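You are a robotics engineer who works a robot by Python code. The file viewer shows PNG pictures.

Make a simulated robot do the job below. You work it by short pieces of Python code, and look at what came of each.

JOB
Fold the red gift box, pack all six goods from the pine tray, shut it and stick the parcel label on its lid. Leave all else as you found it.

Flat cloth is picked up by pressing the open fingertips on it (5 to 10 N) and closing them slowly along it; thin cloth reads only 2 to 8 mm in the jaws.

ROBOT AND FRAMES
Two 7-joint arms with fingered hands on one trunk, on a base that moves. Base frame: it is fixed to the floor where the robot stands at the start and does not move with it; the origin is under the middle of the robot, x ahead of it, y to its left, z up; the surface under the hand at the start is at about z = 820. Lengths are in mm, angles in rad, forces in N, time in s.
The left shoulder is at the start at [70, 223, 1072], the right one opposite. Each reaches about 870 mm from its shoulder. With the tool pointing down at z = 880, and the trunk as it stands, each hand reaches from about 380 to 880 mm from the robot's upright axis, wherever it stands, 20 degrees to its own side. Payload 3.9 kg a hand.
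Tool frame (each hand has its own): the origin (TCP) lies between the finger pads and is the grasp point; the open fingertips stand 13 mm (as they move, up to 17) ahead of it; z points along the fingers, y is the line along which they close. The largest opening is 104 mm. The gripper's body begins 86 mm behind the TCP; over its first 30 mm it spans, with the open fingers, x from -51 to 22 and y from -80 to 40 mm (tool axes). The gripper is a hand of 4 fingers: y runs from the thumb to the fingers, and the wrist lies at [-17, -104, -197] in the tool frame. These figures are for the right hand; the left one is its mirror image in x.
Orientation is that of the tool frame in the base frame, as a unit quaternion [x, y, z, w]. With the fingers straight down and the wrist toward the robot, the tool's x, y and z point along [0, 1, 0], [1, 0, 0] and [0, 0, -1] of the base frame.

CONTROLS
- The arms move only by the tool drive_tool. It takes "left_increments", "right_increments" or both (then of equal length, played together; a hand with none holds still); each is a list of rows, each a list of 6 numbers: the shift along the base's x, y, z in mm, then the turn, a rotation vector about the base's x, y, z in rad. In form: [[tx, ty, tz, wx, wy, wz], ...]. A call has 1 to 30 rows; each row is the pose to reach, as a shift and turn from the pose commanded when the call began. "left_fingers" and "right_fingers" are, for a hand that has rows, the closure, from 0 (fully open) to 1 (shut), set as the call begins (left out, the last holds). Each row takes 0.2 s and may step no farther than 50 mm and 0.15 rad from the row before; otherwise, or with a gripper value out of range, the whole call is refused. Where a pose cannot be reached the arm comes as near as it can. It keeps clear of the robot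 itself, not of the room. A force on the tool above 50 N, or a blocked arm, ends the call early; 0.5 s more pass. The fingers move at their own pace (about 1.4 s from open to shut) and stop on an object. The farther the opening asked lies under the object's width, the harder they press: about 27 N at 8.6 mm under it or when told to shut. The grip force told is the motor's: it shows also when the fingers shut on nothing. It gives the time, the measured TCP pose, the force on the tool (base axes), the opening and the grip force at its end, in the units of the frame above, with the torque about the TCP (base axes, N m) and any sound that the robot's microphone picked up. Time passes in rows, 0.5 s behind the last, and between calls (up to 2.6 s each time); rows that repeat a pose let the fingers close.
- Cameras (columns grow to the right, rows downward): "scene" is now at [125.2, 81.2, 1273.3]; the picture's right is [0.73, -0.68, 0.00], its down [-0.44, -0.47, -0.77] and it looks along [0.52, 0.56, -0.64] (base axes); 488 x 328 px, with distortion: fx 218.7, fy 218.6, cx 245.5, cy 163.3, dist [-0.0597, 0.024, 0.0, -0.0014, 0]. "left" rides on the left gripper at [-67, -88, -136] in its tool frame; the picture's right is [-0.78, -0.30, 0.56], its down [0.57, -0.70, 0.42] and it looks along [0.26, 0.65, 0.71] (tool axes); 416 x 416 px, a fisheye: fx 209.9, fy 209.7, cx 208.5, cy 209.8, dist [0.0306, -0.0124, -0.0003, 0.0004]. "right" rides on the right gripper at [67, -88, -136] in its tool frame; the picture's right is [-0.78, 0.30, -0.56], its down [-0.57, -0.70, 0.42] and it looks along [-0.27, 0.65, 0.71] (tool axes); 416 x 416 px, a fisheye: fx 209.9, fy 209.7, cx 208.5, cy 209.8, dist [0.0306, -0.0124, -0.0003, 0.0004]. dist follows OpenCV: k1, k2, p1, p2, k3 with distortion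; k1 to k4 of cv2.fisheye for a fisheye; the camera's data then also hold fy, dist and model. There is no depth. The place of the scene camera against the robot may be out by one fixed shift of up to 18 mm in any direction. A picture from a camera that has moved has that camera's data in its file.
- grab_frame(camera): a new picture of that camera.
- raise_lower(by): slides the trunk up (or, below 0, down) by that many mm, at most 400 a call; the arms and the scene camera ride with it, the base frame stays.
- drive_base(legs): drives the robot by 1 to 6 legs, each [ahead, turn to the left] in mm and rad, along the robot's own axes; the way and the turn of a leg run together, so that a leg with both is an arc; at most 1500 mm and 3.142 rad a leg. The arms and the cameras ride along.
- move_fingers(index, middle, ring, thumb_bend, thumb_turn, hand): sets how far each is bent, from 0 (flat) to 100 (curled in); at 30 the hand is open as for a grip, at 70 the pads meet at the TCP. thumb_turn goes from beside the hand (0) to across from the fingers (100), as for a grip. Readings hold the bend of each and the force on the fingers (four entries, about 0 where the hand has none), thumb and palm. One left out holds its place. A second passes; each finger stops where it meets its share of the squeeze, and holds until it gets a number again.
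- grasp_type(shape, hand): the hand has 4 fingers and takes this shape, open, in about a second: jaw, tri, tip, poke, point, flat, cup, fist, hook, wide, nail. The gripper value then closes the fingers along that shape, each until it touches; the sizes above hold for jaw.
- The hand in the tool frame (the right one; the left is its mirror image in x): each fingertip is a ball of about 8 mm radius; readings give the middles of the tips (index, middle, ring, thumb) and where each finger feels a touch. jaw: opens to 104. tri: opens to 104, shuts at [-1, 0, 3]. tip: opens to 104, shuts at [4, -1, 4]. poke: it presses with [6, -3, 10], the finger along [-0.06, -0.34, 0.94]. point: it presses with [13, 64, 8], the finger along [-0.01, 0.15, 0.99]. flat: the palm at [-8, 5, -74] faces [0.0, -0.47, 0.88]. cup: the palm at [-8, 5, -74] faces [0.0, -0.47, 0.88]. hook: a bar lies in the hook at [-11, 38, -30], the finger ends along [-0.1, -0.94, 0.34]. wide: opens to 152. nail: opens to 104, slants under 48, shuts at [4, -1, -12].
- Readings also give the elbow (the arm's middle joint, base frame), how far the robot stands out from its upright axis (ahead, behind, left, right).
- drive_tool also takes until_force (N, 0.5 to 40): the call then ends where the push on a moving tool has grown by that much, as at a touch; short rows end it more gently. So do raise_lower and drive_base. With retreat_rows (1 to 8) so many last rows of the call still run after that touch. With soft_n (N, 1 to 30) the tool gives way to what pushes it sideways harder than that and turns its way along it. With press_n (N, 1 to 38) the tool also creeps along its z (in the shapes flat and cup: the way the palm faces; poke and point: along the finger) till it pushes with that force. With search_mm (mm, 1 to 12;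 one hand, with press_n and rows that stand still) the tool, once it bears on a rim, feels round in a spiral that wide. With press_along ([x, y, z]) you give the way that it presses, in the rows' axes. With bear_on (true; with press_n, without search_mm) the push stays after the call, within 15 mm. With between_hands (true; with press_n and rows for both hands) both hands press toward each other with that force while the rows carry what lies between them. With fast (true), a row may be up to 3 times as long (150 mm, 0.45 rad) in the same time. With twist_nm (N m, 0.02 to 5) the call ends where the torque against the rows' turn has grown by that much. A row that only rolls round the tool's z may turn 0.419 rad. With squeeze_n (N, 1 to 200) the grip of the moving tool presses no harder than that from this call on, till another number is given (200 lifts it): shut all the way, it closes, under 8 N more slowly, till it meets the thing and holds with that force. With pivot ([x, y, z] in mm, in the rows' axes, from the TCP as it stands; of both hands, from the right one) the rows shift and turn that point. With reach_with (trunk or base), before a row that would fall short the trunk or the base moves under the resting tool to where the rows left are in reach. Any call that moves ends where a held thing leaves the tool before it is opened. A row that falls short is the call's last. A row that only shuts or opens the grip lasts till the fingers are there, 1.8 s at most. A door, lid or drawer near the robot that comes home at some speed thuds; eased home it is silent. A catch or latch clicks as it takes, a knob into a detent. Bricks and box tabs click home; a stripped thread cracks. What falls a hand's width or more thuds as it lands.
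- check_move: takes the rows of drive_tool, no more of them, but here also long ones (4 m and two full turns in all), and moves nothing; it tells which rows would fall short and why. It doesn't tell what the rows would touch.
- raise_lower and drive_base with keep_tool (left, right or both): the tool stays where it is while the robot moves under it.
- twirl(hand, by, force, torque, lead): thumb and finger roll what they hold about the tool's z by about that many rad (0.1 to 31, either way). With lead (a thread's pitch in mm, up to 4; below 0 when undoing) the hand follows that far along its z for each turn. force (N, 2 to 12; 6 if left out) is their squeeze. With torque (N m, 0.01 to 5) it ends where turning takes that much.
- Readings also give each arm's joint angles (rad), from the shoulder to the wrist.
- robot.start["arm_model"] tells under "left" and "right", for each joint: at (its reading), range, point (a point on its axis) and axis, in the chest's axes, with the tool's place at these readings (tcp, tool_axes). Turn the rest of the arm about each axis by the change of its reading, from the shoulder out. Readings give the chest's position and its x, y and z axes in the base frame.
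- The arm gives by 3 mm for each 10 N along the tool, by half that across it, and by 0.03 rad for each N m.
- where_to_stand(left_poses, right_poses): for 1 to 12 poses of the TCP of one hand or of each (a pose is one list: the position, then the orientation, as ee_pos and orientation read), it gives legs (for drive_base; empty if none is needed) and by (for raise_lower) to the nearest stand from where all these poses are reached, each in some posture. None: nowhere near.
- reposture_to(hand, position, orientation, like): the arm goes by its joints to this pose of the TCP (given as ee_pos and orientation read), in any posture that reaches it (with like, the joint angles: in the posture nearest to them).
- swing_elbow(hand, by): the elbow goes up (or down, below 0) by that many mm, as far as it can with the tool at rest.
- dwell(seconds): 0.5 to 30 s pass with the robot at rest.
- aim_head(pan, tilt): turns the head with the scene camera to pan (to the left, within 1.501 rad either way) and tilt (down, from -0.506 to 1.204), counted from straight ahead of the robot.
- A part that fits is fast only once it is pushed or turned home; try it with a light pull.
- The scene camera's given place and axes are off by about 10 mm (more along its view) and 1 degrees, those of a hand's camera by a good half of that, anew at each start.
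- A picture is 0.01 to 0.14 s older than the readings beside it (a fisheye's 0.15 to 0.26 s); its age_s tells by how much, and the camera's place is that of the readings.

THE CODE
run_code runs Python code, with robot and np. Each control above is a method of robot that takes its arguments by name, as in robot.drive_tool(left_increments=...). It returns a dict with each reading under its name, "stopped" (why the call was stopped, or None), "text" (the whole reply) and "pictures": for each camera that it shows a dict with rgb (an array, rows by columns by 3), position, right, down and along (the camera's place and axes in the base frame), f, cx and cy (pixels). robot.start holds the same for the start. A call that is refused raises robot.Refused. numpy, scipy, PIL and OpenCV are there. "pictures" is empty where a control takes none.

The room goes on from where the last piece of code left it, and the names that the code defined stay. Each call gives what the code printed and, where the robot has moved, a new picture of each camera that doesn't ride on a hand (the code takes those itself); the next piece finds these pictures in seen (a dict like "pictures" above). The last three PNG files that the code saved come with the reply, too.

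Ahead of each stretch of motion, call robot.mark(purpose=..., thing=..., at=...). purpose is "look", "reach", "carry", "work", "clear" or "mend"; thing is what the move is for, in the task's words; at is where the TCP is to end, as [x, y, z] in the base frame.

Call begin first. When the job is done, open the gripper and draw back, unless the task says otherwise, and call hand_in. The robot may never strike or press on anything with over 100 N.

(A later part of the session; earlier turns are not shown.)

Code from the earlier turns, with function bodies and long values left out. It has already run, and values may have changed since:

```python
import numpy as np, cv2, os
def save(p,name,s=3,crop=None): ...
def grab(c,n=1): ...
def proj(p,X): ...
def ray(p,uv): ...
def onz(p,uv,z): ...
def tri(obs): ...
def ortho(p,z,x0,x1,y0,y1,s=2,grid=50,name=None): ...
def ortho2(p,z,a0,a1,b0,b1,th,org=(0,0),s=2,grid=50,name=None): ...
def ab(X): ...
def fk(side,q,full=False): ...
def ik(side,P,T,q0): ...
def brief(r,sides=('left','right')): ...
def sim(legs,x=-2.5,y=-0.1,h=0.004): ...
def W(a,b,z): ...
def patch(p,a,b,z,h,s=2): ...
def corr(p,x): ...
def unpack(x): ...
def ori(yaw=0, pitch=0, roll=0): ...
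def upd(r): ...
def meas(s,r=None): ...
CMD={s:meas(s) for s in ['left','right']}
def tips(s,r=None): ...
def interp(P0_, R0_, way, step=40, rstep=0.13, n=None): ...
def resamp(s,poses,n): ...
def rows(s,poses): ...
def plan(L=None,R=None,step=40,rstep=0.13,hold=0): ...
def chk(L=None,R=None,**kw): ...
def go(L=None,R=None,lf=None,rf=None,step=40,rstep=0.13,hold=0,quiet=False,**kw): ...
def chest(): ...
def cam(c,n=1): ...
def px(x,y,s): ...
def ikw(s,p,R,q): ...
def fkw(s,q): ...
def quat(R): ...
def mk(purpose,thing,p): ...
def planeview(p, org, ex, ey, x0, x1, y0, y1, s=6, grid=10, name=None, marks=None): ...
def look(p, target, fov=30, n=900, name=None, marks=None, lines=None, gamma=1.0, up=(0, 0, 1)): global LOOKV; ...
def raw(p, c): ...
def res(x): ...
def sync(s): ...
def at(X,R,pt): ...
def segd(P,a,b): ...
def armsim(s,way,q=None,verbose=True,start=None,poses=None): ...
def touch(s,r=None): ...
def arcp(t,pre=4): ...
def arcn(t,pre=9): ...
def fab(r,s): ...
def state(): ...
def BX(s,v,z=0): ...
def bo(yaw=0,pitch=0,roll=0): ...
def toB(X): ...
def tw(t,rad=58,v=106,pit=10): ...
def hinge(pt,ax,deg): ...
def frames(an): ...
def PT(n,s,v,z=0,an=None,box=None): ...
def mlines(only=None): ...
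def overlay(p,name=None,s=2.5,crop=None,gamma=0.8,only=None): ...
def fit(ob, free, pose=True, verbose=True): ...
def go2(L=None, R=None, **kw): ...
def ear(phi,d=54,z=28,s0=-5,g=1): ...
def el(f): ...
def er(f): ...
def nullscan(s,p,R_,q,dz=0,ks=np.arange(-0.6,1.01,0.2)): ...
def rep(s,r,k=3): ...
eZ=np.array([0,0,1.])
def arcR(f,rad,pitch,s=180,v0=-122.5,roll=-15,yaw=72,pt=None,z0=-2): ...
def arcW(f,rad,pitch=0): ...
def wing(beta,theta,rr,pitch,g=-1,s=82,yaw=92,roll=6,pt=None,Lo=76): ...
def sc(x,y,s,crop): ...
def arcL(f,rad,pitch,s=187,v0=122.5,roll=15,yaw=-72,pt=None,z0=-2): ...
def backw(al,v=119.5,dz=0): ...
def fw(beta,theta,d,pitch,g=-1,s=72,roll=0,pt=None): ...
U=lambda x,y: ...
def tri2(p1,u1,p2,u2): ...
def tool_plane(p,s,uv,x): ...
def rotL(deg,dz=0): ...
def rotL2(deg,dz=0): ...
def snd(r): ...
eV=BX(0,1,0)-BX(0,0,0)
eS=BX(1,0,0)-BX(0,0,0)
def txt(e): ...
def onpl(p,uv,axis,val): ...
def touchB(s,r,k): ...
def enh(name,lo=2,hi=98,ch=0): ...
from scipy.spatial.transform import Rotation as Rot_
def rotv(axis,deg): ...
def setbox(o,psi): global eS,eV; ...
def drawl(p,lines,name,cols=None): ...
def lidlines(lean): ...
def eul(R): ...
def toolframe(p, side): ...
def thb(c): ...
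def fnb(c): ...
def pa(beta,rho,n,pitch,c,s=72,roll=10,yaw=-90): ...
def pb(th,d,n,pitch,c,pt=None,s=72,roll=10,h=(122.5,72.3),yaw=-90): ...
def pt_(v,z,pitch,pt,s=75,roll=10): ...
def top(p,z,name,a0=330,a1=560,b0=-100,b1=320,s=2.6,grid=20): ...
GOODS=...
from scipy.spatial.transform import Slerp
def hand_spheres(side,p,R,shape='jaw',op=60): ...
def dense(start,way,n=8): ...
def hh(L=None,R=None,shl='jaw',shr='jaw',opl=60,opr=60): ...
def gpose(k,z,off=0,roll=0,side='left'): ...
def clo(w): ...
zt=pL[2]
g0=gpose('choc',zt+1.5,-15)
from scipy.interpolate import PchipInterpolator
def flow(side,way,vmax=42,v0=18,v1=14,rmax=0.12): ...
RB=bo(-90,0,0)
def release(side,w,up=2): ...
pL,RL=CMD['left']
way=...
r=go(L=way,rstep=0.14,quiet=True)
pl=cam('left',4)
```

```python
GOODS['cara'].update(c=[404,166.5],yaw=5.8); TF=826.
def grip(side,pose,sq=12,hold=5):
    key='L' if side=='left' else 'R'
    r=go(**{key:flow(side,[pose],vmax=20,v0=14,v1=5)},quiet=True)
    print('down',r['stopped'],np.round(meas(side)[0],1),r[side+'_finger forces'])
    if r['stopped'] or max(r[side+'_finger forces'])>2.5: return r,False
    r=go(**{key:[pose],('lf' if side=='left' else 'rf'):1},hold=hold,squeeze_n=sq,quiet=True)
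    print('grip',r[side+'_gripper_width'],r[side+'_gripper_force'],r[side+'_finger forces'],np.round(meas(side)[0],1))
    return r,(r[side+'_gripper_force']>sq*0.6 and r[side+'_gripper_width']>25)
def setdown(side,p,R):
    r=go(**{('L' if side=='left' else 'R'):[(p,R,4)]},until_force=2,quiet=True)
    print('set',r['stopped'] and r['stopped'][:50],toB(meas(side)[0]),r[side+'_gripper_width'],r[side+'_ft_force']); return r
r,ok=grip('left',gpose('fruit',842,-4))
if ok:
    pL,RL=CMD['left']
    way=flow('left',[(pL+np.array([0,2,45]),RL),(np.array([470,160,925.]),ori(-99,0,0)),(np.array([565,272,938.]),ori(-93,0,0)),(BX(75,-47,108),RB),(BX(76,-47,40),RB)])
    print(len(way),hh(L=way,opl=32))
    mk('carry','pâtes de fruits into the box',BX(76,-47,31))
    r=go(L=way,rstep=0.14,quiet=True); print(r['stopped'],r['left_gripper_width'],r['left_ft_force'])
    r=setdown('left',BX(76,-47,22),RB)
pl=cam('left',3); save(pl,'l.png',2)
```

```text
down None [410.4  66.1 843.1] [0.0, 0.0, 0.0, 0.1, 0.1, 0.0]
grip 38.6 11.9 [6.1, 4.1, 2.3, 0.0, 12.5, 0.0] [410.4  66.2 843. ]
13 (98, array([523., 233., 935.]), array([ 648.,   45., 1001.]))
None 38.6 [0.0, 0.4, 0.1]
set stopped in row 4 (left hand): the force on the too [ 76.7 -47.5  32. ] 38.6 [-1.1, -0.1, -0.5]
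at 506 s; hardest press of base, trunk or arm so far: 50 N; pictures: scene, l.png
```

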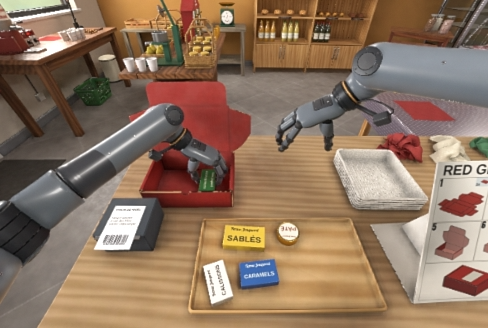

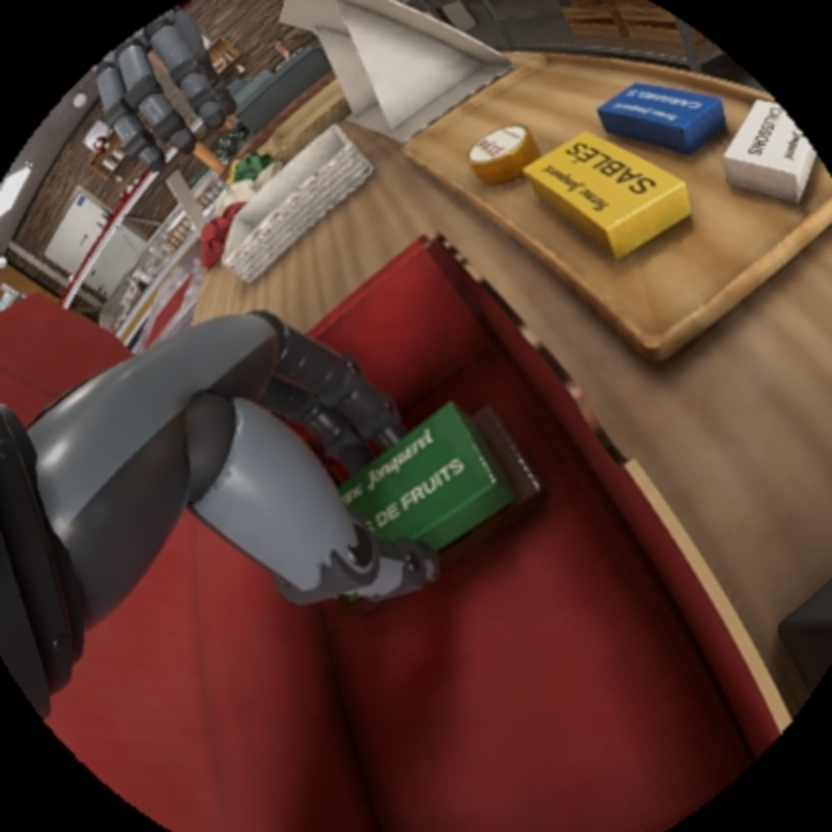

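```python
mk('clear','pâtes de fruits',CMD['left'][0]+70*eZ)
r=release('left',60); print(r['left_gripper_width'],r['left_finger forces'])
pL,RL=CMD['left']
way=flow('left',[(pL+np.array([0,0,68]),RL),(np.array([580,262,930.]),ori(-55,0,0)),(np.array([505,205,900.]),ori(-12,0,0)),gpose('sab',876,-5)])
print(len(way),hh(L=way,opl=42)); armsim('left',way[-1:])
mk('reach','sablés',gpose('sab',843,-5)[0])
r=go(L=way,rstep=0.14,lf=clo(68),quiet=True); print(r['stopped'],r['left_gripper_width'])
pl=cam('left',4); top(pl,845,'l.png',a0=380,a1=570,b0=40,b1=310,s=3.6,grid=10); print(np.round(tips('left')))
```

```text
44.1 [0.1, 0.0, 0.1, 0.0, 0.0, 0.0]
16 (98, array([542., 235., 922.]), array([ 648.,   45., 1001.]))
[636. 282. 860.] e0 el[ 339.  596. 1028.] wr[ 622.  387. 1057.] card555 [ 0.81  0.88 -0.76  1.78  1.45 -1.14 -0.43]
[599. 259. 864.] e0 el[ 315.  608. 1010.] wr[ 555.  356. 1061.] card512 [ 0.7   0.91 -0.78  2.04  1.1  -1.1   0.1 ]
[563. 237. 868.] e0 el[303. 600. 984.] wr[ 493.  316. 1065.] card468 [ 0.62  0.85 -0.82  2.21  0.73 -1.24  0.57]
[527. 214. 872.] e0 el[304. 573. 958.] wr[ 436.  269. 1069.] card423 [ 0.59  0.73 -0.92  2.3   0.43 -1.49  0.95]
[490. 192. 876.] e0 el[313. 529. 934.] wr[ 388.  217. 1072.] card379 [ 0.61  0.56 -1.05  2.32  0.21 -1.8   1.27]
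None 69.1
[[533. 178. 872.]
 [534. 200. 873.]
 [536. 222. 876.]
 [449. 196. 873.]]
at 511 s; hardest press of base, trunk or arm so far: 50 N; pictures: scene, l.png
```

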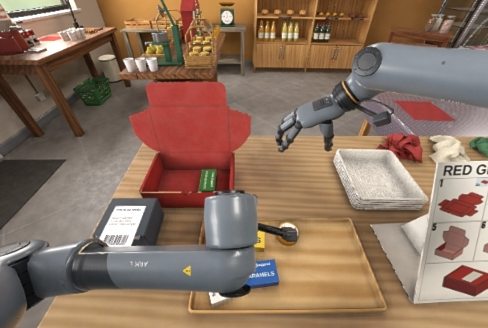

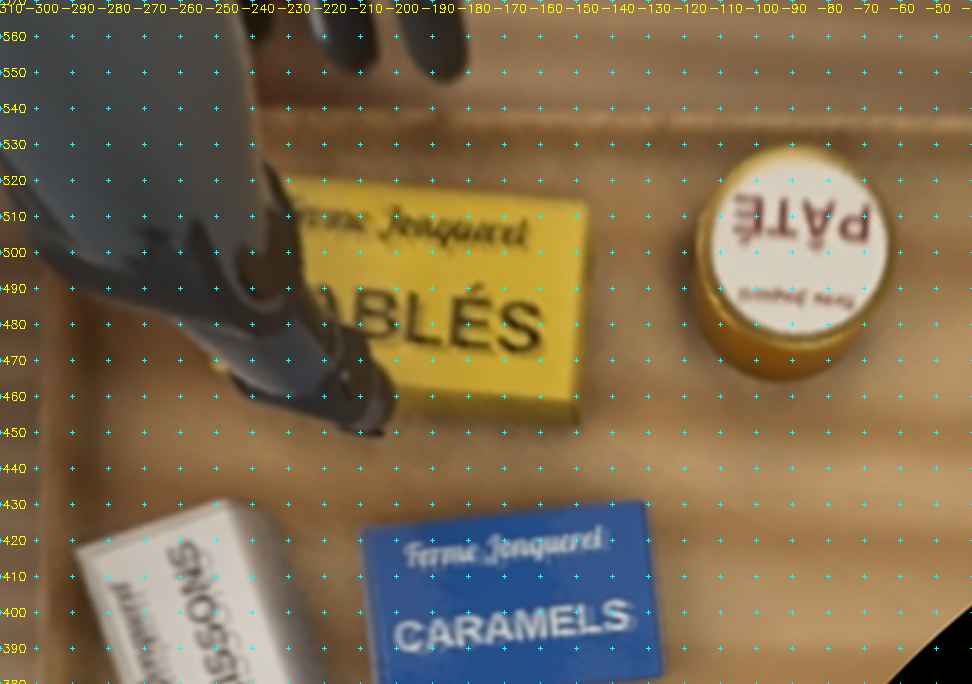

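```python
GOODS['sab'].update(c=[488.7,197.5]); GOODS['pate'].update(c=[501.5,89.5])
r,ok=grip('left',gpose('sab',842.5,-5))
if ok:
    pL,RL=CMD['left']
    way=flow('left',[(pL+np.array([0,3,48]),RL),(np.array([520,265,928.]),ori(-35,0,0)),(np.array([610,360,938.]),ori(-78,0,0)),(BX(74,47,106),RB),(BX(75,47,27),RB)])
    print(len(way),hh(L=way,opl=35))
    mk('carry','sablés into the box',BX(75,47,18))
    r=go(L=way,rstep=0.14,quiet=True); print(r['stopped'],r['left_gripper_width'],r['left_ft_force'])
    r=setdown('left',BX(75,47,10),RB)
pl=cam('left',3); save(pl,'l.png',2)
```

```text
down None [487.4 192.4 842.1] [0.0, 0.1, 0.0, 0.0, 0.0, 0.0]
grip 48.3 12.4 [6.3, 4.4, 1.5, 0.0, 12.2, 0.0] [487.3 192.3 841.9]
17 (118, array([493., 210., 909.]), array([ 648.,   45., 1001.]))
None 48.2 [-0.8, -0.4, -0.8]
set stopped in row 5 (left hand): the force on the too [76.3 49.2 18. ] 48.1 [-0.7, -0.6, -0.5]
at 522 s; hardest press of base, trunk or arm so far: 50 N; pictures: scene, l.png
```

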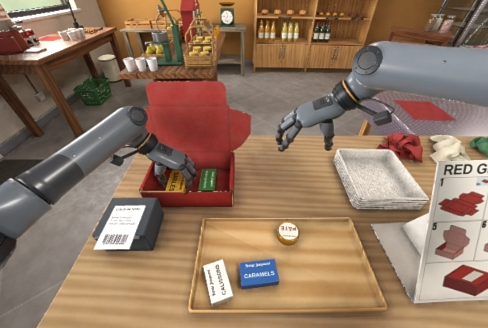

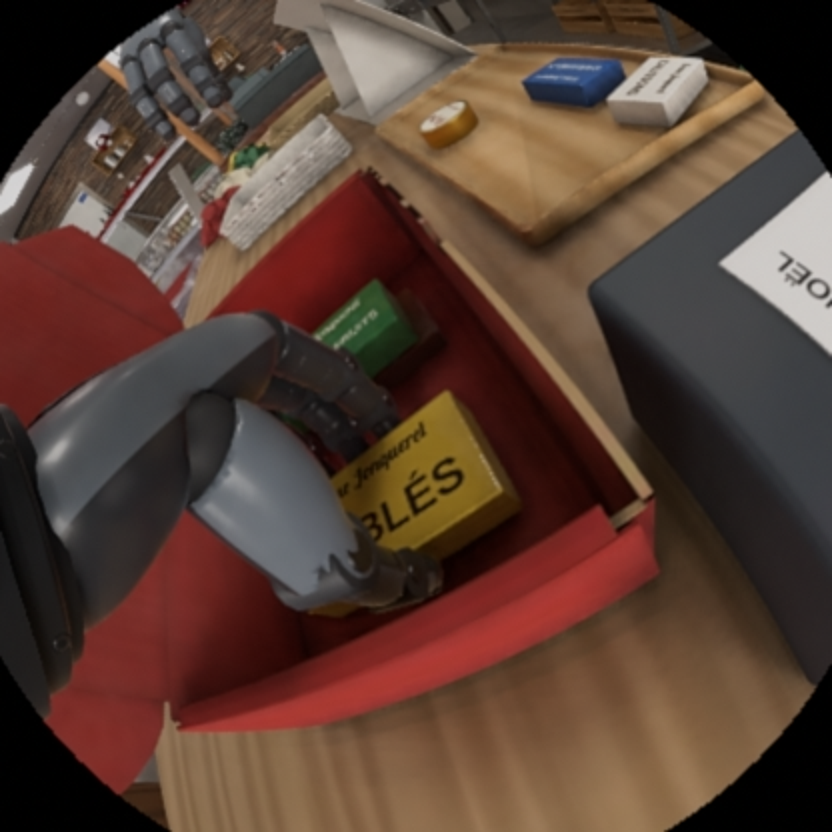

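```python
mk('clear','sablés',CMD['left'][0]+80*eZ)
r=release('left',68); print(r['left_gripper_width'],r['left_finger forces'])
pL,RL=CMD['left']
wp=[(pL+np.array([0,0,82]),RL),(np.array([570,310,928.]),ori(-58,0,0)),(np.array([460,200,892.]),ori(-10,0,0)),gpose('cara',872,-4)]
way=flow('left',wp)
print(len(way),hh(L=way,opl=42)); armsim('left',wp+[gpose('cara',843,-4)])
c=chk(L=way)['text'][:100]
```

```text
54.3 [0.1, 0.1, 0.1, 0.1, 0.1, 0.0]
18 (128, array([514., 251., 915.]), array([ 648.,   45., 1001.]))
[647. 379. 925.] e0 el[ 329.  623. 1070.] wr[ 649.  484. 1122.] card656 [ 0.87  1.04 -0.62  1.66  1.77 -1.36 -0.77]
[570. 310. 928.] e0 el[ 285.  654. 1063.] wr[ 529.  407. 1124.] card562 [ 0.69  1.17 -0.63  2.21  1.36 -1.12  0.05]
[515. 255. 910.] e0 el[ 289.  633. 1019.] wr[ 438.  327. 1106.] card483 [ 0.62  1.02 -0.79  2.45  0.76 -1.31  0.78]
[460. 200. 892.] e0 el[324. 560. 967.] wr[ 360.  235. 1088.] card404 [ 0.69  0.71 -1.1   2.48  0.33 -1.78  1.34]
[404. 163. 843.] e0 el[ 386.  506. 1014.] wr[ 299.  169. 1039.] card353 [ 1.02  0.59 -1.55  2.42  0.4  -1.93  2.03]
every row is in reach
left fingertips at the last pose, as now bent (base frame): [[356.0, 310.0, 867.0], [346.0, 330.0, 867.0], [336.0, 349.0, 870.0], [274.0, 281.0, 868.0]]
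at 523 s; hardest press of base, trunk or arm so far: 50 N; pictures: scene
```

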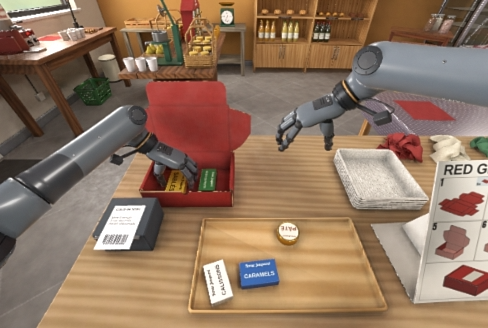

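```python
mk('reach','caramels',gpose('cara',843,-4)[0])
r=go(L=way,rstep=0.14,lf=clo(68),quiet=True); print(r['stopped'],r['left_gripper_width'], meas('left')[0], CMD['left'][0])
pl=cam('left',3); top(pl,845,'l0.png',a0=330,a1=500,b0=80,b1=310,s=3.6,grid=10); print(np.round(tips('left')))
ok=False
if r['stopped'] is None and np.linalg.norm(meas('left')[0]-CMD['left'][0])<6:
    r,ok=grip('left',gpose('cara',842.5,-4))
if ok:
    pL,RL=CMD['left']
    way=flow('left',[(pL+np.array([10,3,38]),RL),(np.array([480,225,915.]),ori(-22,0,0)),(np.array([560,310,936.]),ori(-58,0,0)),(BX(75,46,112),RB),(BX(76,47,46),RB)])
    print(len(way),hh(L=way,opl=35))
    mk('carry','caramels into the box',BX(76,47,38))
    r=go(L=way,rstep=0.14,quiet=True); print(r['stopped'],r['left_gripper_width'],r['left_ft_force'])
    r=setdown('left',BX(76,47,29),RB)
pl=cam('left',3); save(pl,'l.png',2)
```

```text
None 67.9 [402.68137636 160.32731873 870.1       ] [404.40422519 162.52047716 872.        ]
[[445. 153. 867.]
 [443. 176. 866.]
 [442. 197. 869.]
 [359. 156. 867.]]
down None [402.6 161.4 841.8] [0.1, 0.0, 0.0, 0.0, 0.0, 0.0]
grip 43.6 12.7 [6.3, 4.0, 1.5, 0.0, 11.6, 0.0] [402.6 161.4 842. ]
18 (133, array([494., 239., 920.]), array([ 648.,   45., 1001.]))
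None 43.6 [-0.1, 0.7, -0.5]
set stopped in row 4 (left hand): the force on the too [74.6 43.9 40.5] 43.7 [0.3, -0.4, -1.2]
at 537 s; hardest press of base, trunk or arm so far: 50 N; pictures: scene, l0.png, l.png
```

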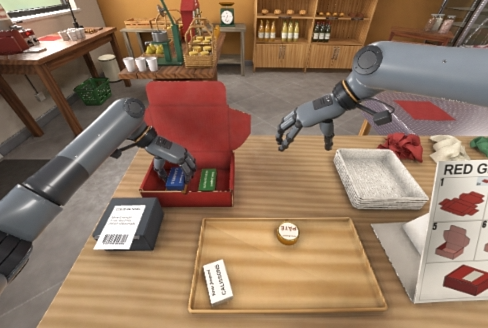

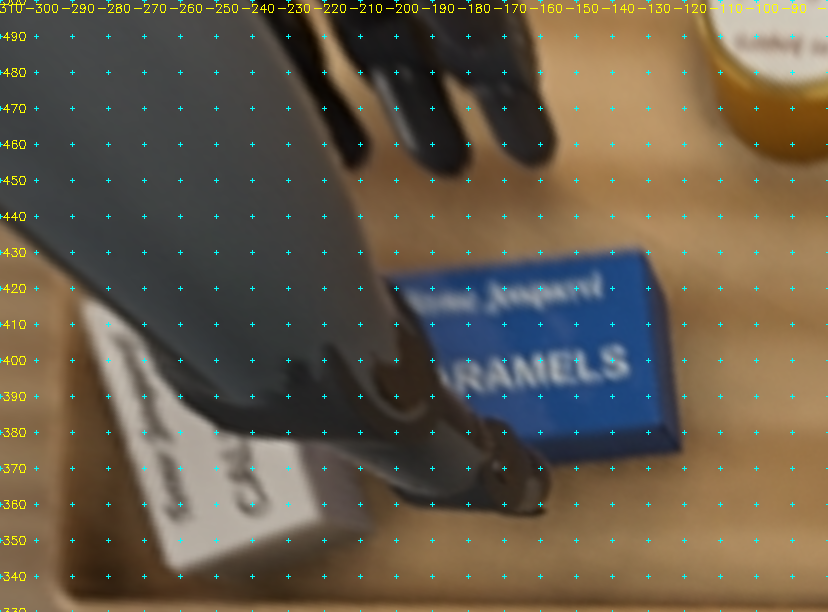

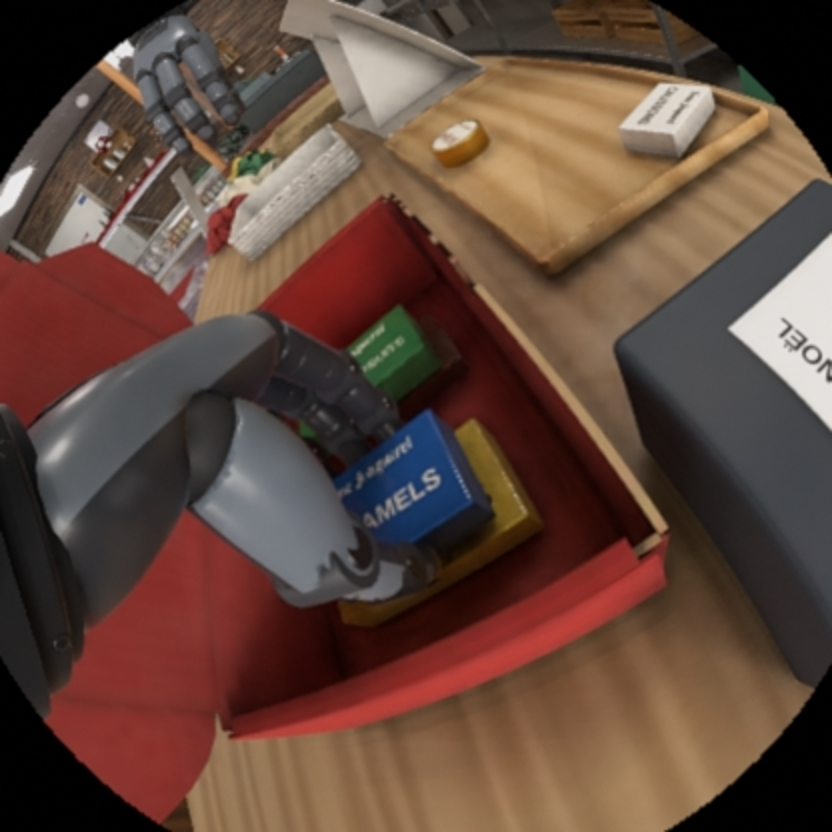

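```python
pl=cam('left',8)
planeview(pl,BX(39.5,0,0),-eV,eZ,-110,90,-10,90,s=5,grid=10,name='l.png')
print(toB(ab(pl['position'])))
# calissons right side face and tin, from the right camera
pr=cam('right',8)
g=GOODS['cali']; ex=np.array([np.cos(np.radians(18.3)),np.sin(np.radians(18.3)),0]); ey=np.array([-ex[1],ex[0],0])
planeview(pr,np.array([390,255,0])-22.5*ey,ex,eZ,-60,60,810,870,s=8,grid=5,name='r.png')
planeview(pl,np.array([390,255,0])+39.5*ex,-ey,eZ,-60,60,810,870,s=8,grid=5,name='l2.png')
```

```text
[  3.8 137.8 172.1]
at 540 s; hardest press of base, trunk or arm so far: 50 N; pictures: l.png, r.png, l2.png
```

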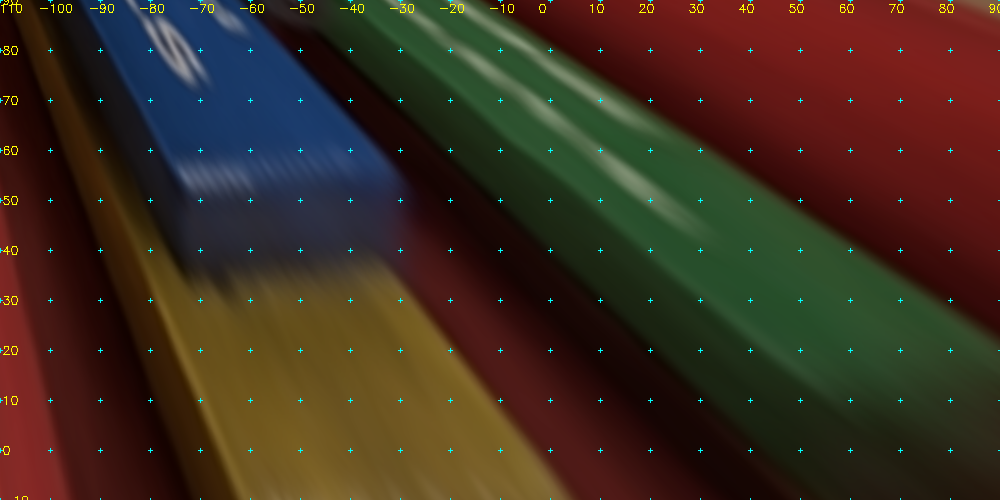

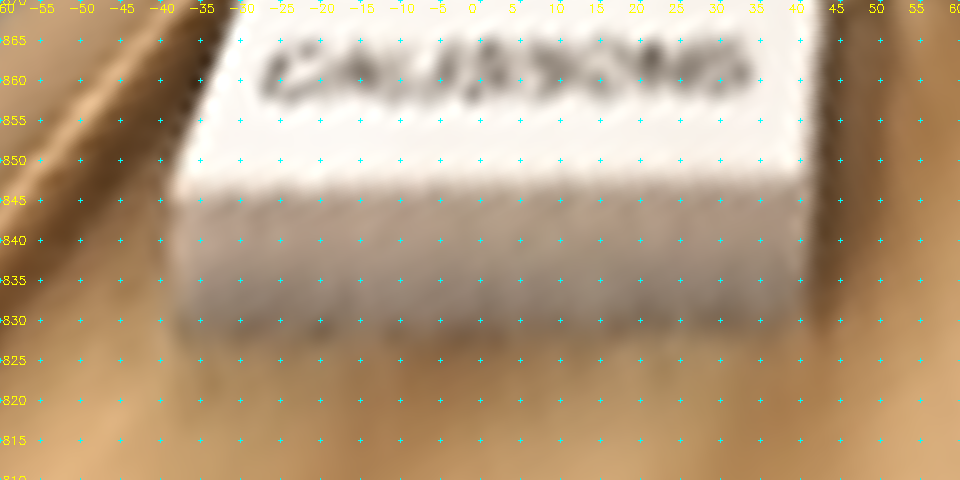

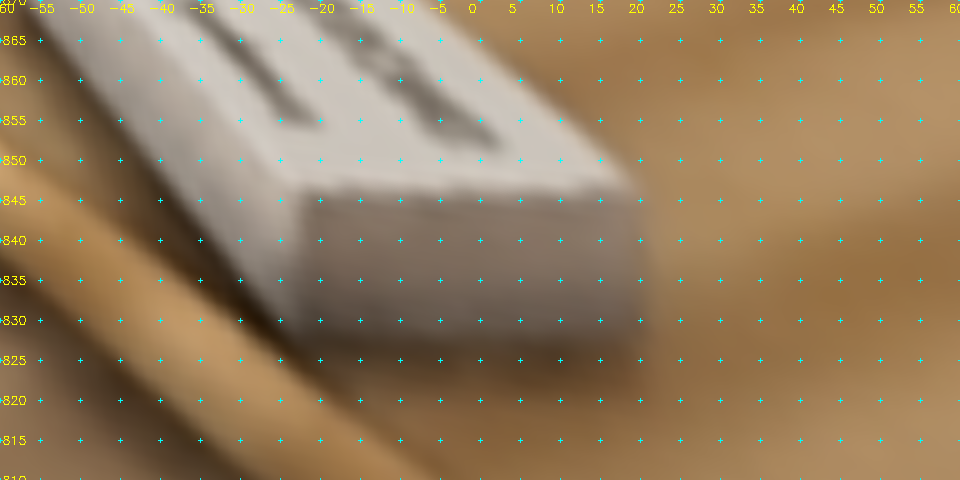

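```python
sync('left'); sync('right'); pL,RL=CMD['left']
LW=(BX(140,250,180),bo(25,0,-68))
wl=[(pL+np.array([0,0,70]),RL),(BX(60,150,160),bo(-55,0,-15)),LW]
print('left'); armsim('left',wl+[(BX(180,160,165),bo(25,0,-68)),(BX(135,100,170),bo(65,0,-68))])
GOODS['pate'].update(yaw=80); GOODS['cali'].update(c=[390.5,255],yaw=108.3,h=20)
RBr=bo(90,0,-8)
print('right tin'); armsim('right',[(np.array([540,80,930.]),ori(80,0,-10)),gpose('pate',880,0,-8),gpose('pate',843,0,-8),(np.array([540,170,925.]),ori(85,0,-8)),(BX(80,-47,115),RBr),(BX(80,-47,52),RBr),(BX(80,-47,115),RBr),(np.array([480,270,920.]),ori(100,0,-8)),gpose('cali',843,0,-8),(np.array([500,310,930.]),ori(100,0,-8)),(BX(80,45,118),RBr),(BX(80,45,62),RBr)])
```

```text
left
[670. 396. 898.] e0 el[ 351.  586. 1034.] wr[ 688.  501. 1095.] card656 [ 0.85  0.83 -0.48  1.43  1.65 -1.56 -1.01]
[656. 502. 982.] e0 el[ 313.  638. 1070.] wr[ 652.  626. 1168.] card657 [ 0.79  1.07 -0.3   1.43  1.77 -1.58 -0.48]
[700. 557. 993.] e0 el[ 268.  657. 1041.] wr[ 608.  728. 1103.] card658 [ 0.54  1.09 -0.07  1.35  1.9  -1.2  -0.01]
[757. 557. 995.] e0 el[ 232.  665. 1022.] wr[ 583.  685. 1053.] card660 [ 0.36  1.11 -0.14  1.57  1.64 -0.58  0.82]
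[731. 452. 992.] e0 el[227. 500. 870.] wr[ 516.  438. 1051.] card591 [ 0.24  0.33 -0.18  1.95 -0.31 -1.03  1.99]
right tin
[576.  69. 954.] e0 el[ 289. -257. 1247.] wr[ 543.  -33. 1150.] card114 [ 1.73  1.44 -1.69  2.16  2.02 -0.65 -0.63]
[574. 204. 928.] e0 el[ 374. -183. 1228.] wr[ 556.  100. 1125.] card142 [ 1.69  1.04 -1.63  2.04  1.79 -0.6  -0.31]
[626. 296. 933.] e0 el[ 422.  -92. 1198.] wr[ 620.  192. 1130.] card147 [ 1.65  0.67 -1.5   1.6   1.93 -0.75 -0.53]
[445. 282. 886.] e0 el[ 401. -148. 1202.] wr[ 461.  179. 1083.] card140 [ 1.62  0.87 -1.64  2.25  1.51 -0.55 -0.17]
[676. 397. 884.] e0 el[ 427.   39. 1137.] wr[ 665.  293. 1081.] card209 [ 1.58  0.17 -1.4   0.96  1.87 -0.83 -0.65]
at 540 s; hardest press of base, trunk or arm so far: 50 N; pictures: none, as the robot has not moved
```

```python
mk('clear','caramels',LW[0])
r=release('left',64); print(r['left_gripper_width'],r['left_finger forces'])
pL,RL=CMD['left']
wl=flow('left',[(pL+np.array([0,0,72]),RL),(BX(55,150,165),bo(-55,0,-15)),LW])
wr=flow('right',[(np.array([545,75,935.]),ori(80,0,-10)),gpose('pate',880,0,-6)],vmax=20,v0=10,v1=8)
wr=wr+[wr[-1]]*(len(wl)-len(wr))
print(len(wl),len(wr),hh(L=wl,R=wr))
mk('reach','pâté tin',gpose('pate',843,0,-6)[0])
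r=go(L=wl,R=wr,rstep=0.14,rf=clo(74),quiet=True); print(r['stopped'],r['right_gripper_width'],toB(meas('left')[0]))
pr=cam('right',4); pl=cam('left',4); top(pr,848,'r.png',a0=340,a1=570,b0=20,b1=310,s=3.4,grid=10); print(np.round(tips('right'))); save(pl,'l.png',2)
```

```text
49.9 [0.0, 0.0, 0.0, 0.0, 0.0, 0.1]
23 23 (204, array([670., 398., 937.]), array([611.,  56., 984.]))
None 75.8 [141.2 251.  178.7]
[[499. 134. 874.]
 [520. 130. 877.]
 [542. 126. 883.]
 [494.  43. 877.]]
at 546 s; hardest press of base, trunk or arm so far: 50 N; pictures: scene, r.png, l.png
```

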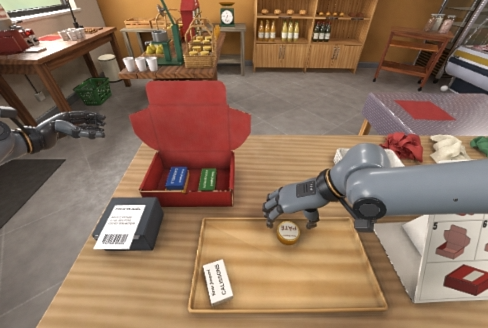

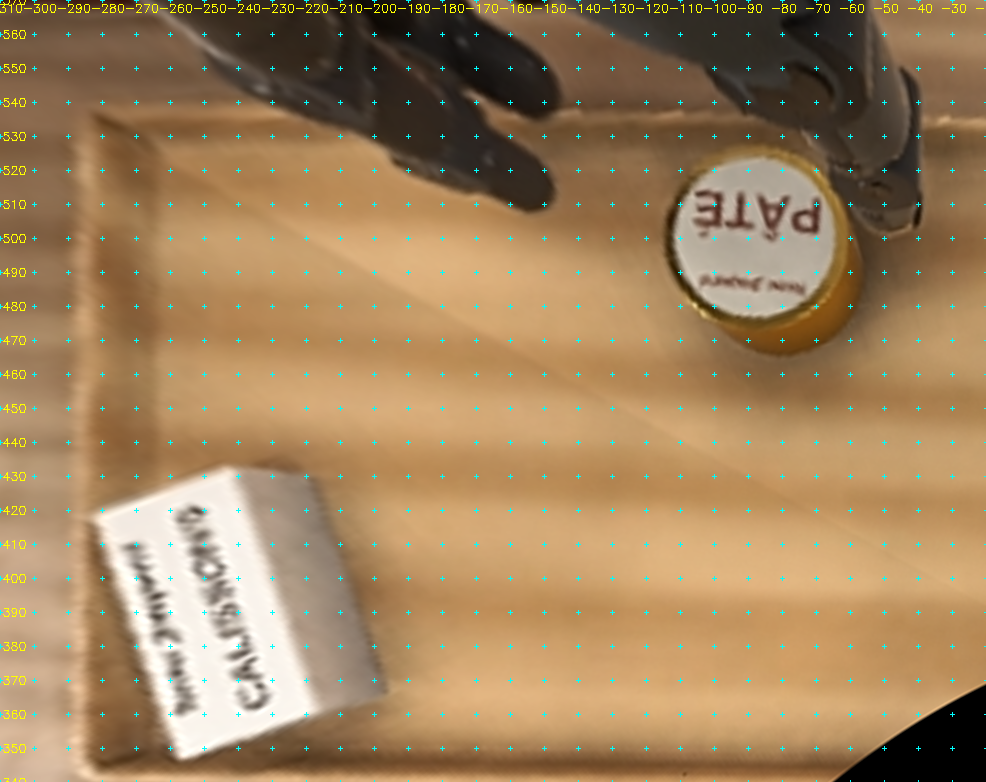

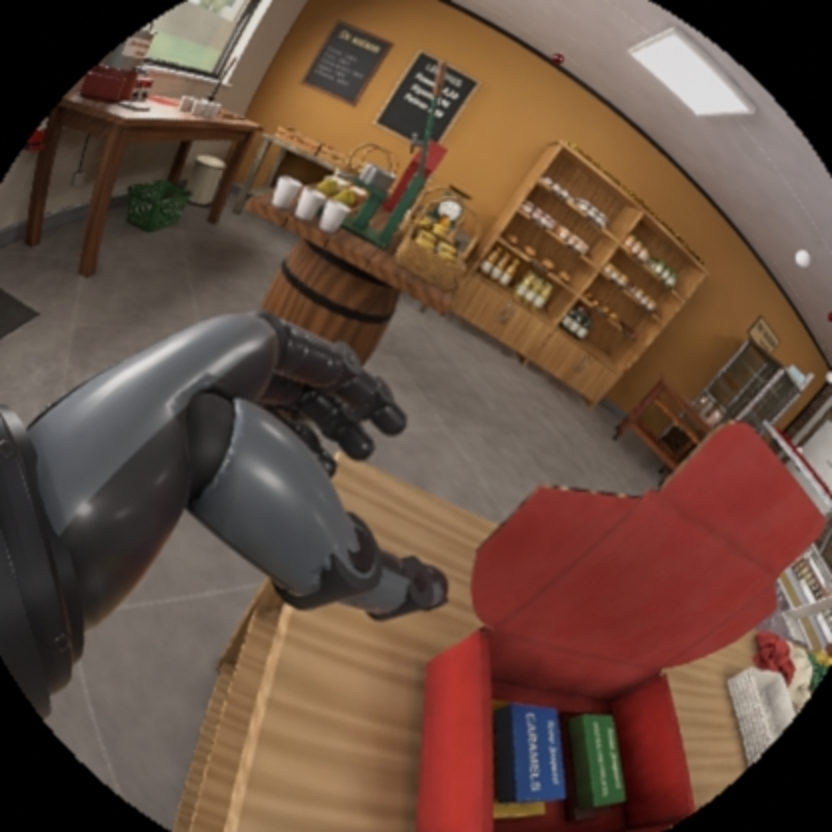

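```python
GOODS['pate'].update(c=[500.5,88.5],yaw=96); GOODS['cali'].update(c=[389.5,253])
r,ok=grip('right',gpose('pate',843,0,-4))
print(r['right_fingertips'],r.get('right_touch'))
RBr=bo(90,0,-4)
if ok:
    pR,RR=CMD['right']
    way=flow('right',[(pR+np.array([0,3,50]),RR),(np.array([550,190,925.]),ori(93,0,-4)),(BX(78,-49,108),RBr),(BX(80,-47,60),RBr)])
    print(len(way),hh(R=way,opr=35))
    mk('carry','pâté tin into the box',BX(80,-47,52))
    r=go(R=way,rstep=0.14,quiet=True); print(r['stopped'],r['right_gripper_width'],r['right_ft_force'])
pr=cam('right',3); save(pr,'r.png',2)
pl=cam('left',4); planeview(pl,BX(0,0,45),-eV,eS,-130,130,-10,170,s=4,grid=10,name='l.png')
planeview(pr,BX(0,0,35),-eV,eS,-130,130,-10,170,s=4,grid=10,name='r2.png'); print(toB(meas('right')[0]))
```

```text
down None [500.1  90.4 842.3] [0.0, 0.0, 0.0, 0.1, 0.1, 0.0]
grip 45.8 12.3 [6.2, 4.8, 0.1, 0.0, 10.9, 0.1] [499.9  90.5 842.6]
[[9.8, 31.8, 3.9], [-11.2, 30.9, 4.3], [-32.1, 23.4, -0.2], [0.6, -34.2, 2.7]] [[7.4, 26.3, 3.6], [-9.1, 25.2, 3.9], None, [-0.1, -27.1, 2.6]]
11 (208, array([ 737.,  602., 1002.]), array([674., 304., 913.]))
None 45.9 [-1.2, -0.3, -1.0]
[ 81.5 -47.6  59.1]
at 552 s; hardest press of base, trunk or arm so far: 50 N; pictures: scene, r.png, l.png, r2.png
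```

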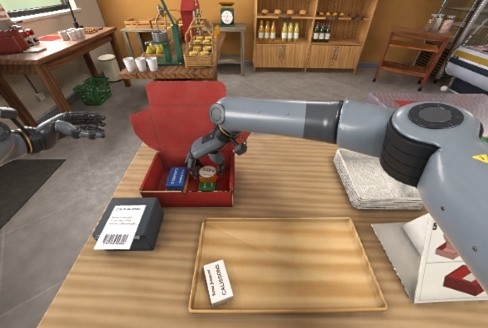

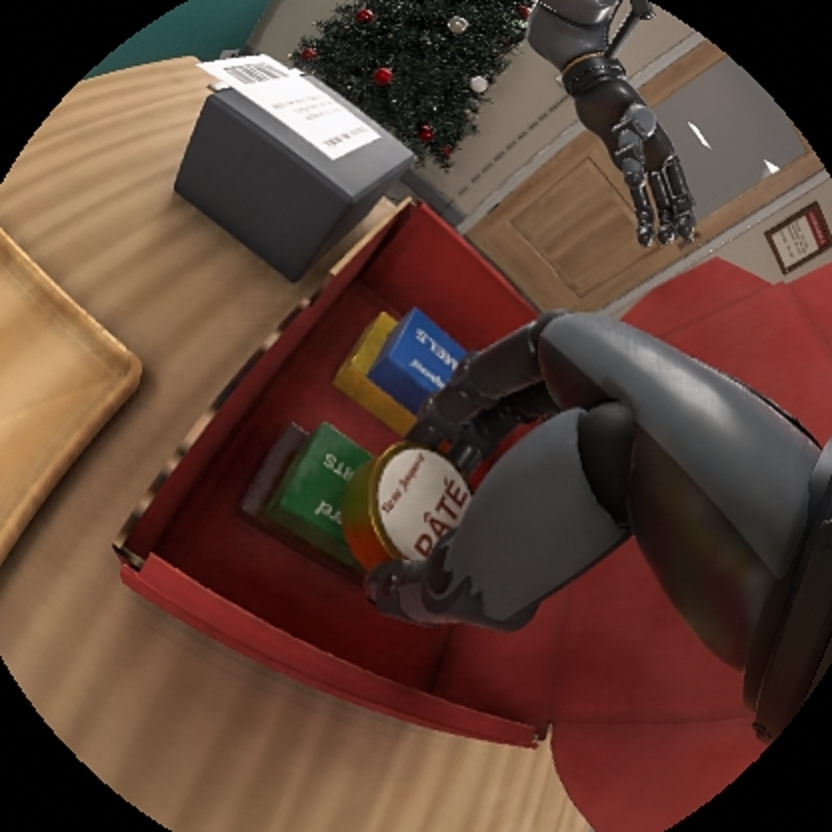

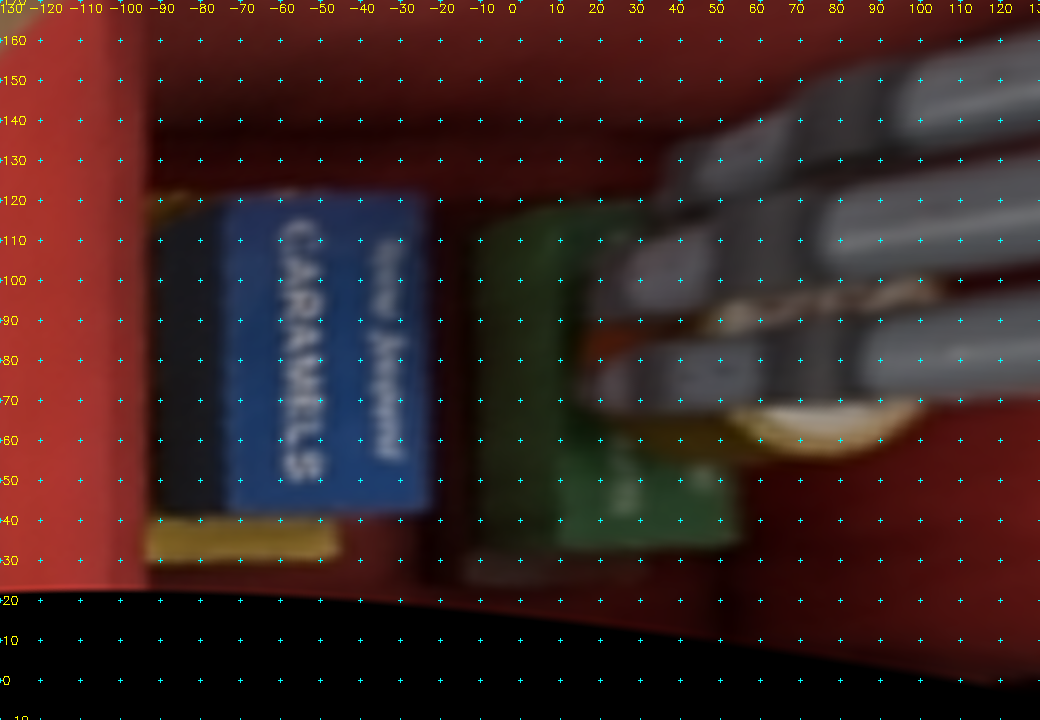

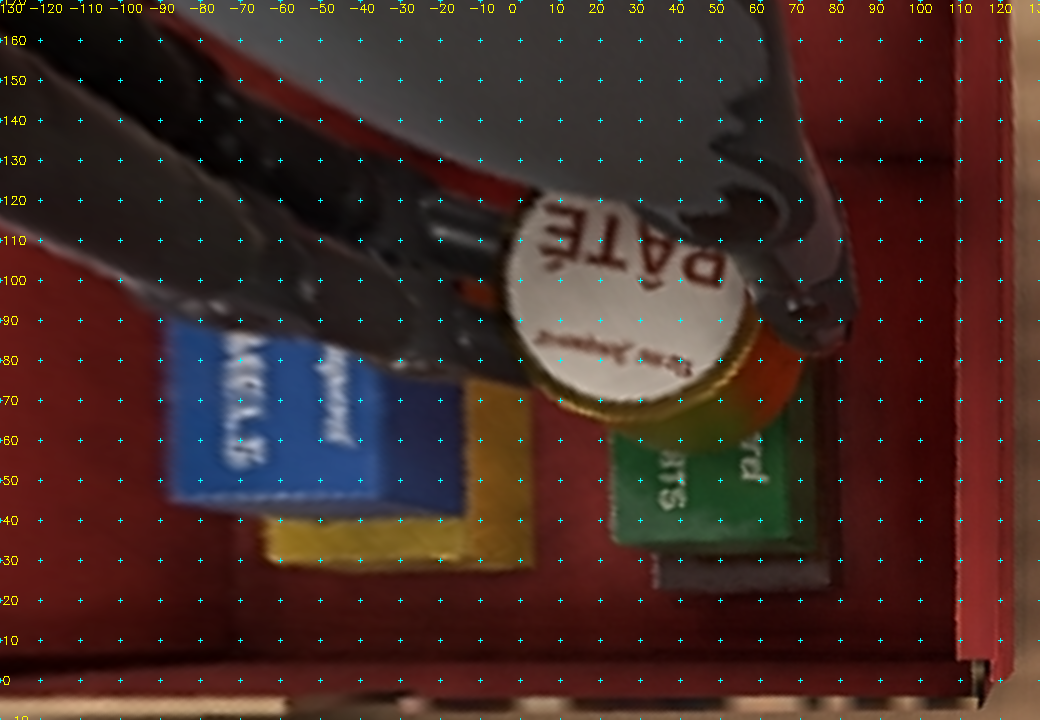

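```python
r=setdown('right',BX(78.5,-46,43),RBr)
mk('clear','pâté tin',CMD['right'][0]+55*eZ)
r=release('right',68); print(r['right_gripper_width'],r['right_finger forces'])
pR,RR=CMD['right']
way=flow('right',[(pR+np.array([0,0,52]),RR),(np.array([560,285,930.]),ori(97,0,-4)),(np.array([420,258,895.]),ori(107,0,-4)),gpose('cali',876,4,-4)])
print(len(way),hh(R=way,opr=42))
mk('reach','calissons',gpose('cali',843,4,-4)[0])
r=go(R=way,rstep=0.14,rf=clo(62),quiet=True); print(r['stopped'],r['right_gripper_width'])
pr=cam('right',4); top(pr,846.5,'r.png',a0=320,a1=470,b0=170,b1=340,s=5,grid=10); print(np.round(tips('right')))
```

```text
set stopped in row 4 (right hand): the force on the to [ 79.9 -47.7  51.6] 45.5 [0.3, 0.1, -0.2]
54.1 [0.0, 0.0, 0.0, 0.0, 0.0, 0.1]
10 (206, array([ 737.,  602., 1002.]), array([666., 303., 929.]))
None 63.5
[[362. 287. 871.]
 [382. 294. 872.]
 [403. 301. 877.]
 [397. 215. 873.]]
at 557 s; hardest press of base, trunk or arm so far: 50 N; pictures: scene, r.png
```

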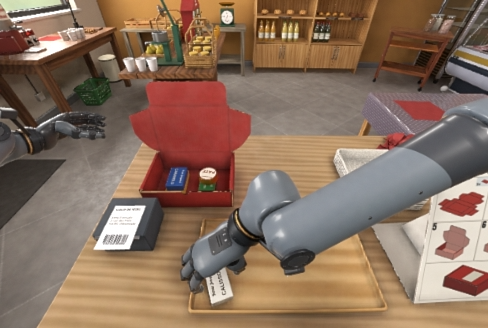

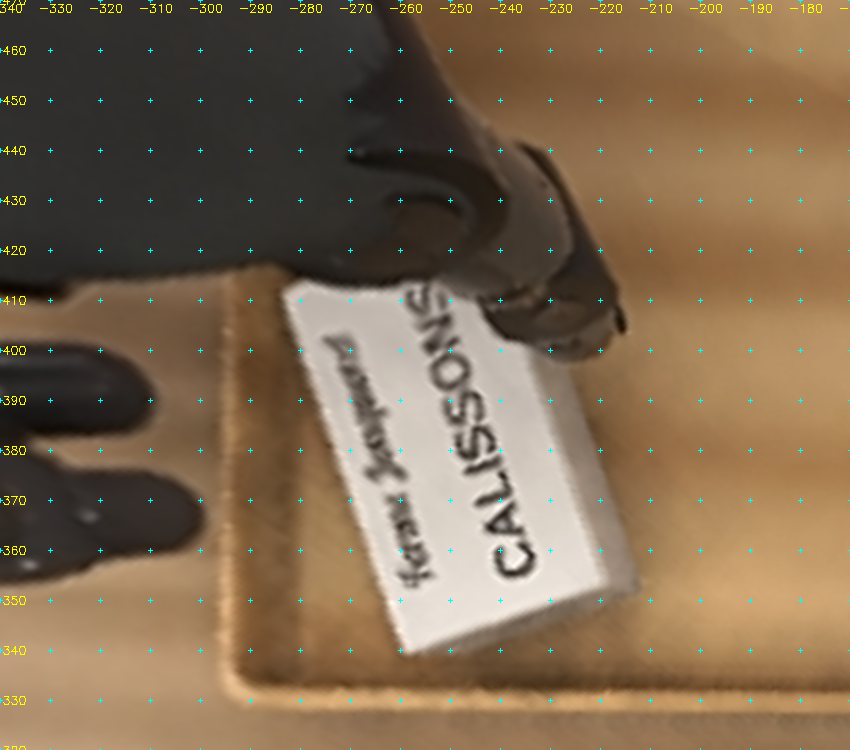

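```python
GOODS['cali'].update(c=[382.5,249.5])
r,ok=grip('right',gpose('cali',843,7,-7))
print(r['right_fingertips'],r.get('right_touch'))
RBr=bo(90,0,-7)
if ok:
    pR,RR=CMD['right']
    way=flow('right',[(pR+np.array([3,0,48]),RR),(np.array([510,320,932.]),ori(100,0,-7)),(BX(70,47,116),RBr),(BX(75,48,72),RBr)])
    print(len(way),hh(R=way,opr=35))
    mk('carry','calissons into the box',BX(75,48,62))
    r=go(R=way,rstep=0.14,quiet=True); print(r['stopped'],r['right_gripper_width'],r['right_ft_force'])
pr=cam('right',3)
pl=cam('left',4); planeview(pl,BX(0,0,50),-eV,eS,-130,60,-10,170,s=4,grid=10,name='l.png')
planeview(pr,BX(0,0,46),-eV,eS,-130,100,-10,170,s=4,grid=10,name='r2.png'); print(toB(meas('right')[0]))
```

```text
down None [374.5 247.9 842.7] [0.0, 0.1, 0.0, 0.0, 0.0, 0.1]
grip 38.4 12.0 [6.5, 3.8, 1.7, 0.1, 12.2, 0.0] [374.6 248.9 841.3]
[[9.0, 25.4, 4.4], [-9.8, 24.8, 3.8], [-32.1, 25.1, 0.1], [0.3, -31.5, 2.8]] [[9.0, 20.4, 4.1], [-10.9, 19.0, 3.3], [-30.7, 18.2, 1.3], [0.1, -25.8, 3.6]]
12 (113, array([ 737.,  602., 1002.]), array([663., 399., 938.]))
None 37.1 [-0.4, 0.5, -0.6]
[75.1 49.7 72.4]
at 563 s; hardest press of base, trunk or arm so far: 50 N; pictures: scene, l.png, r2.png
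```

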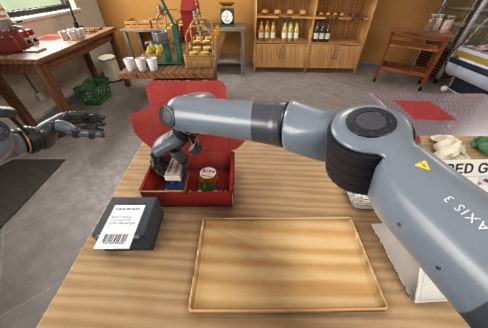

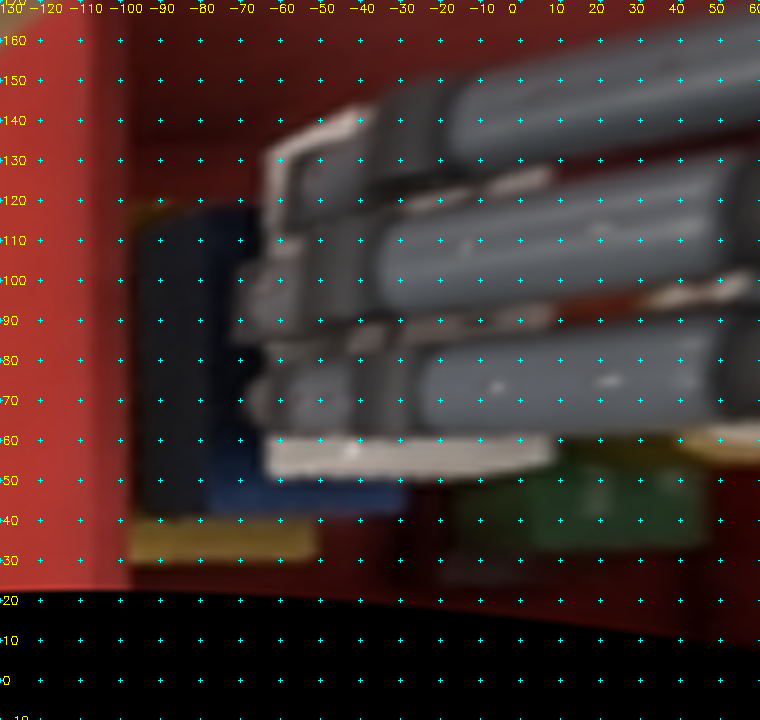

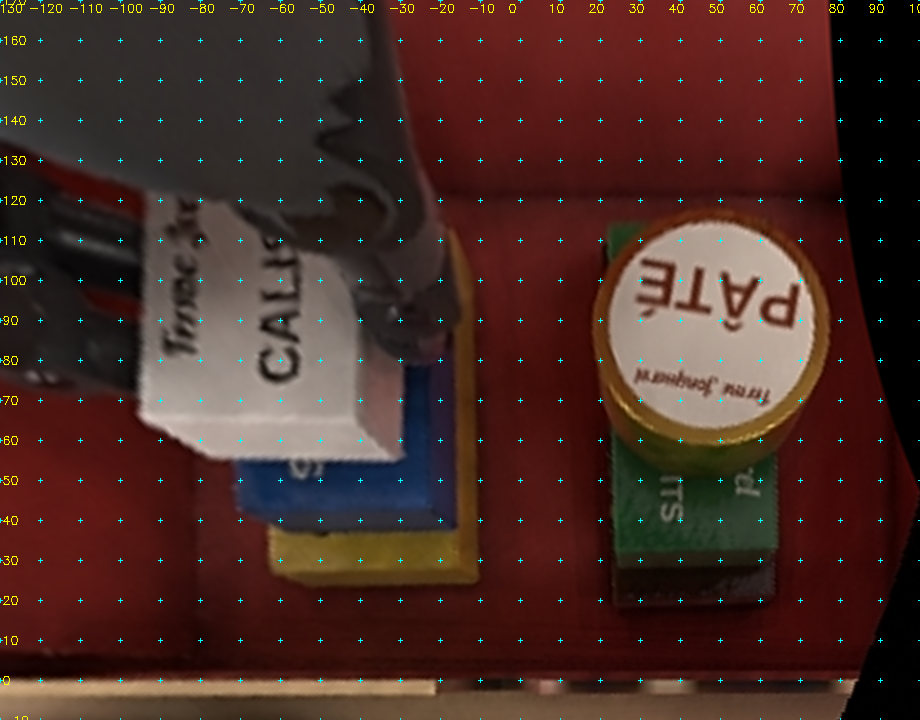

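```python
r=go(R=[(BX(67,48,67),RBr)],quiet=True)
r=setdown('right',BX(67,48,54),RBr)
mk('clear','calissons',CMD['right'][0]+55*eZ)
r=release('right',58); print(r['right_gripper_width'],r['right_finger forces'])
pl=cam('left',6); ps=cam('scene',4)
print(toB(ab(pl['position'])))
def lidpt(h,v,lean=8,al=None):
    c,s_=np.cos(np.radians(lean)),np.sin(np.radians(lean))
    al=90+lean if al is None else al
    return BX(158.5+73.5*s_-h*np.cos(np.radians(al)),v,73.5*c-1.2+h*np.sin(np.radians(al)))
look(pl,BX(170,60,170),fov=85,n=1000,gamma=0.7)
drawl(LOOKV,lidlines(8)+[[BX(0,123.7,-2),BX(158.5,123.7,-2),BX(158.5,123.7,72),BX(0,123.7,72),BX(0,123.7,-2)]],'l.png',[(255,255,0)]*5+[(0,255,0)])
o=lidpt(0,0); planeview(pl,o,-eV,(lidpt(100,0)-o)/100,-200,60,-30,250,s=3.4,grid=10,name='l2.png')
```

```text
set stopped in row 4 (right hand): the force on the to [66.2 48.6 61.3] 36.8 [0.9, -0.2, 0.3]
43.1 [0.0, 0.0, 0.0, 0.0, 0.0, 0.1]
[ 16.2 298.1 294. ]
at 566 s; hardest press of base, trunk or arm so far: 50 N; pictures: scene, l.png, l2.png
```

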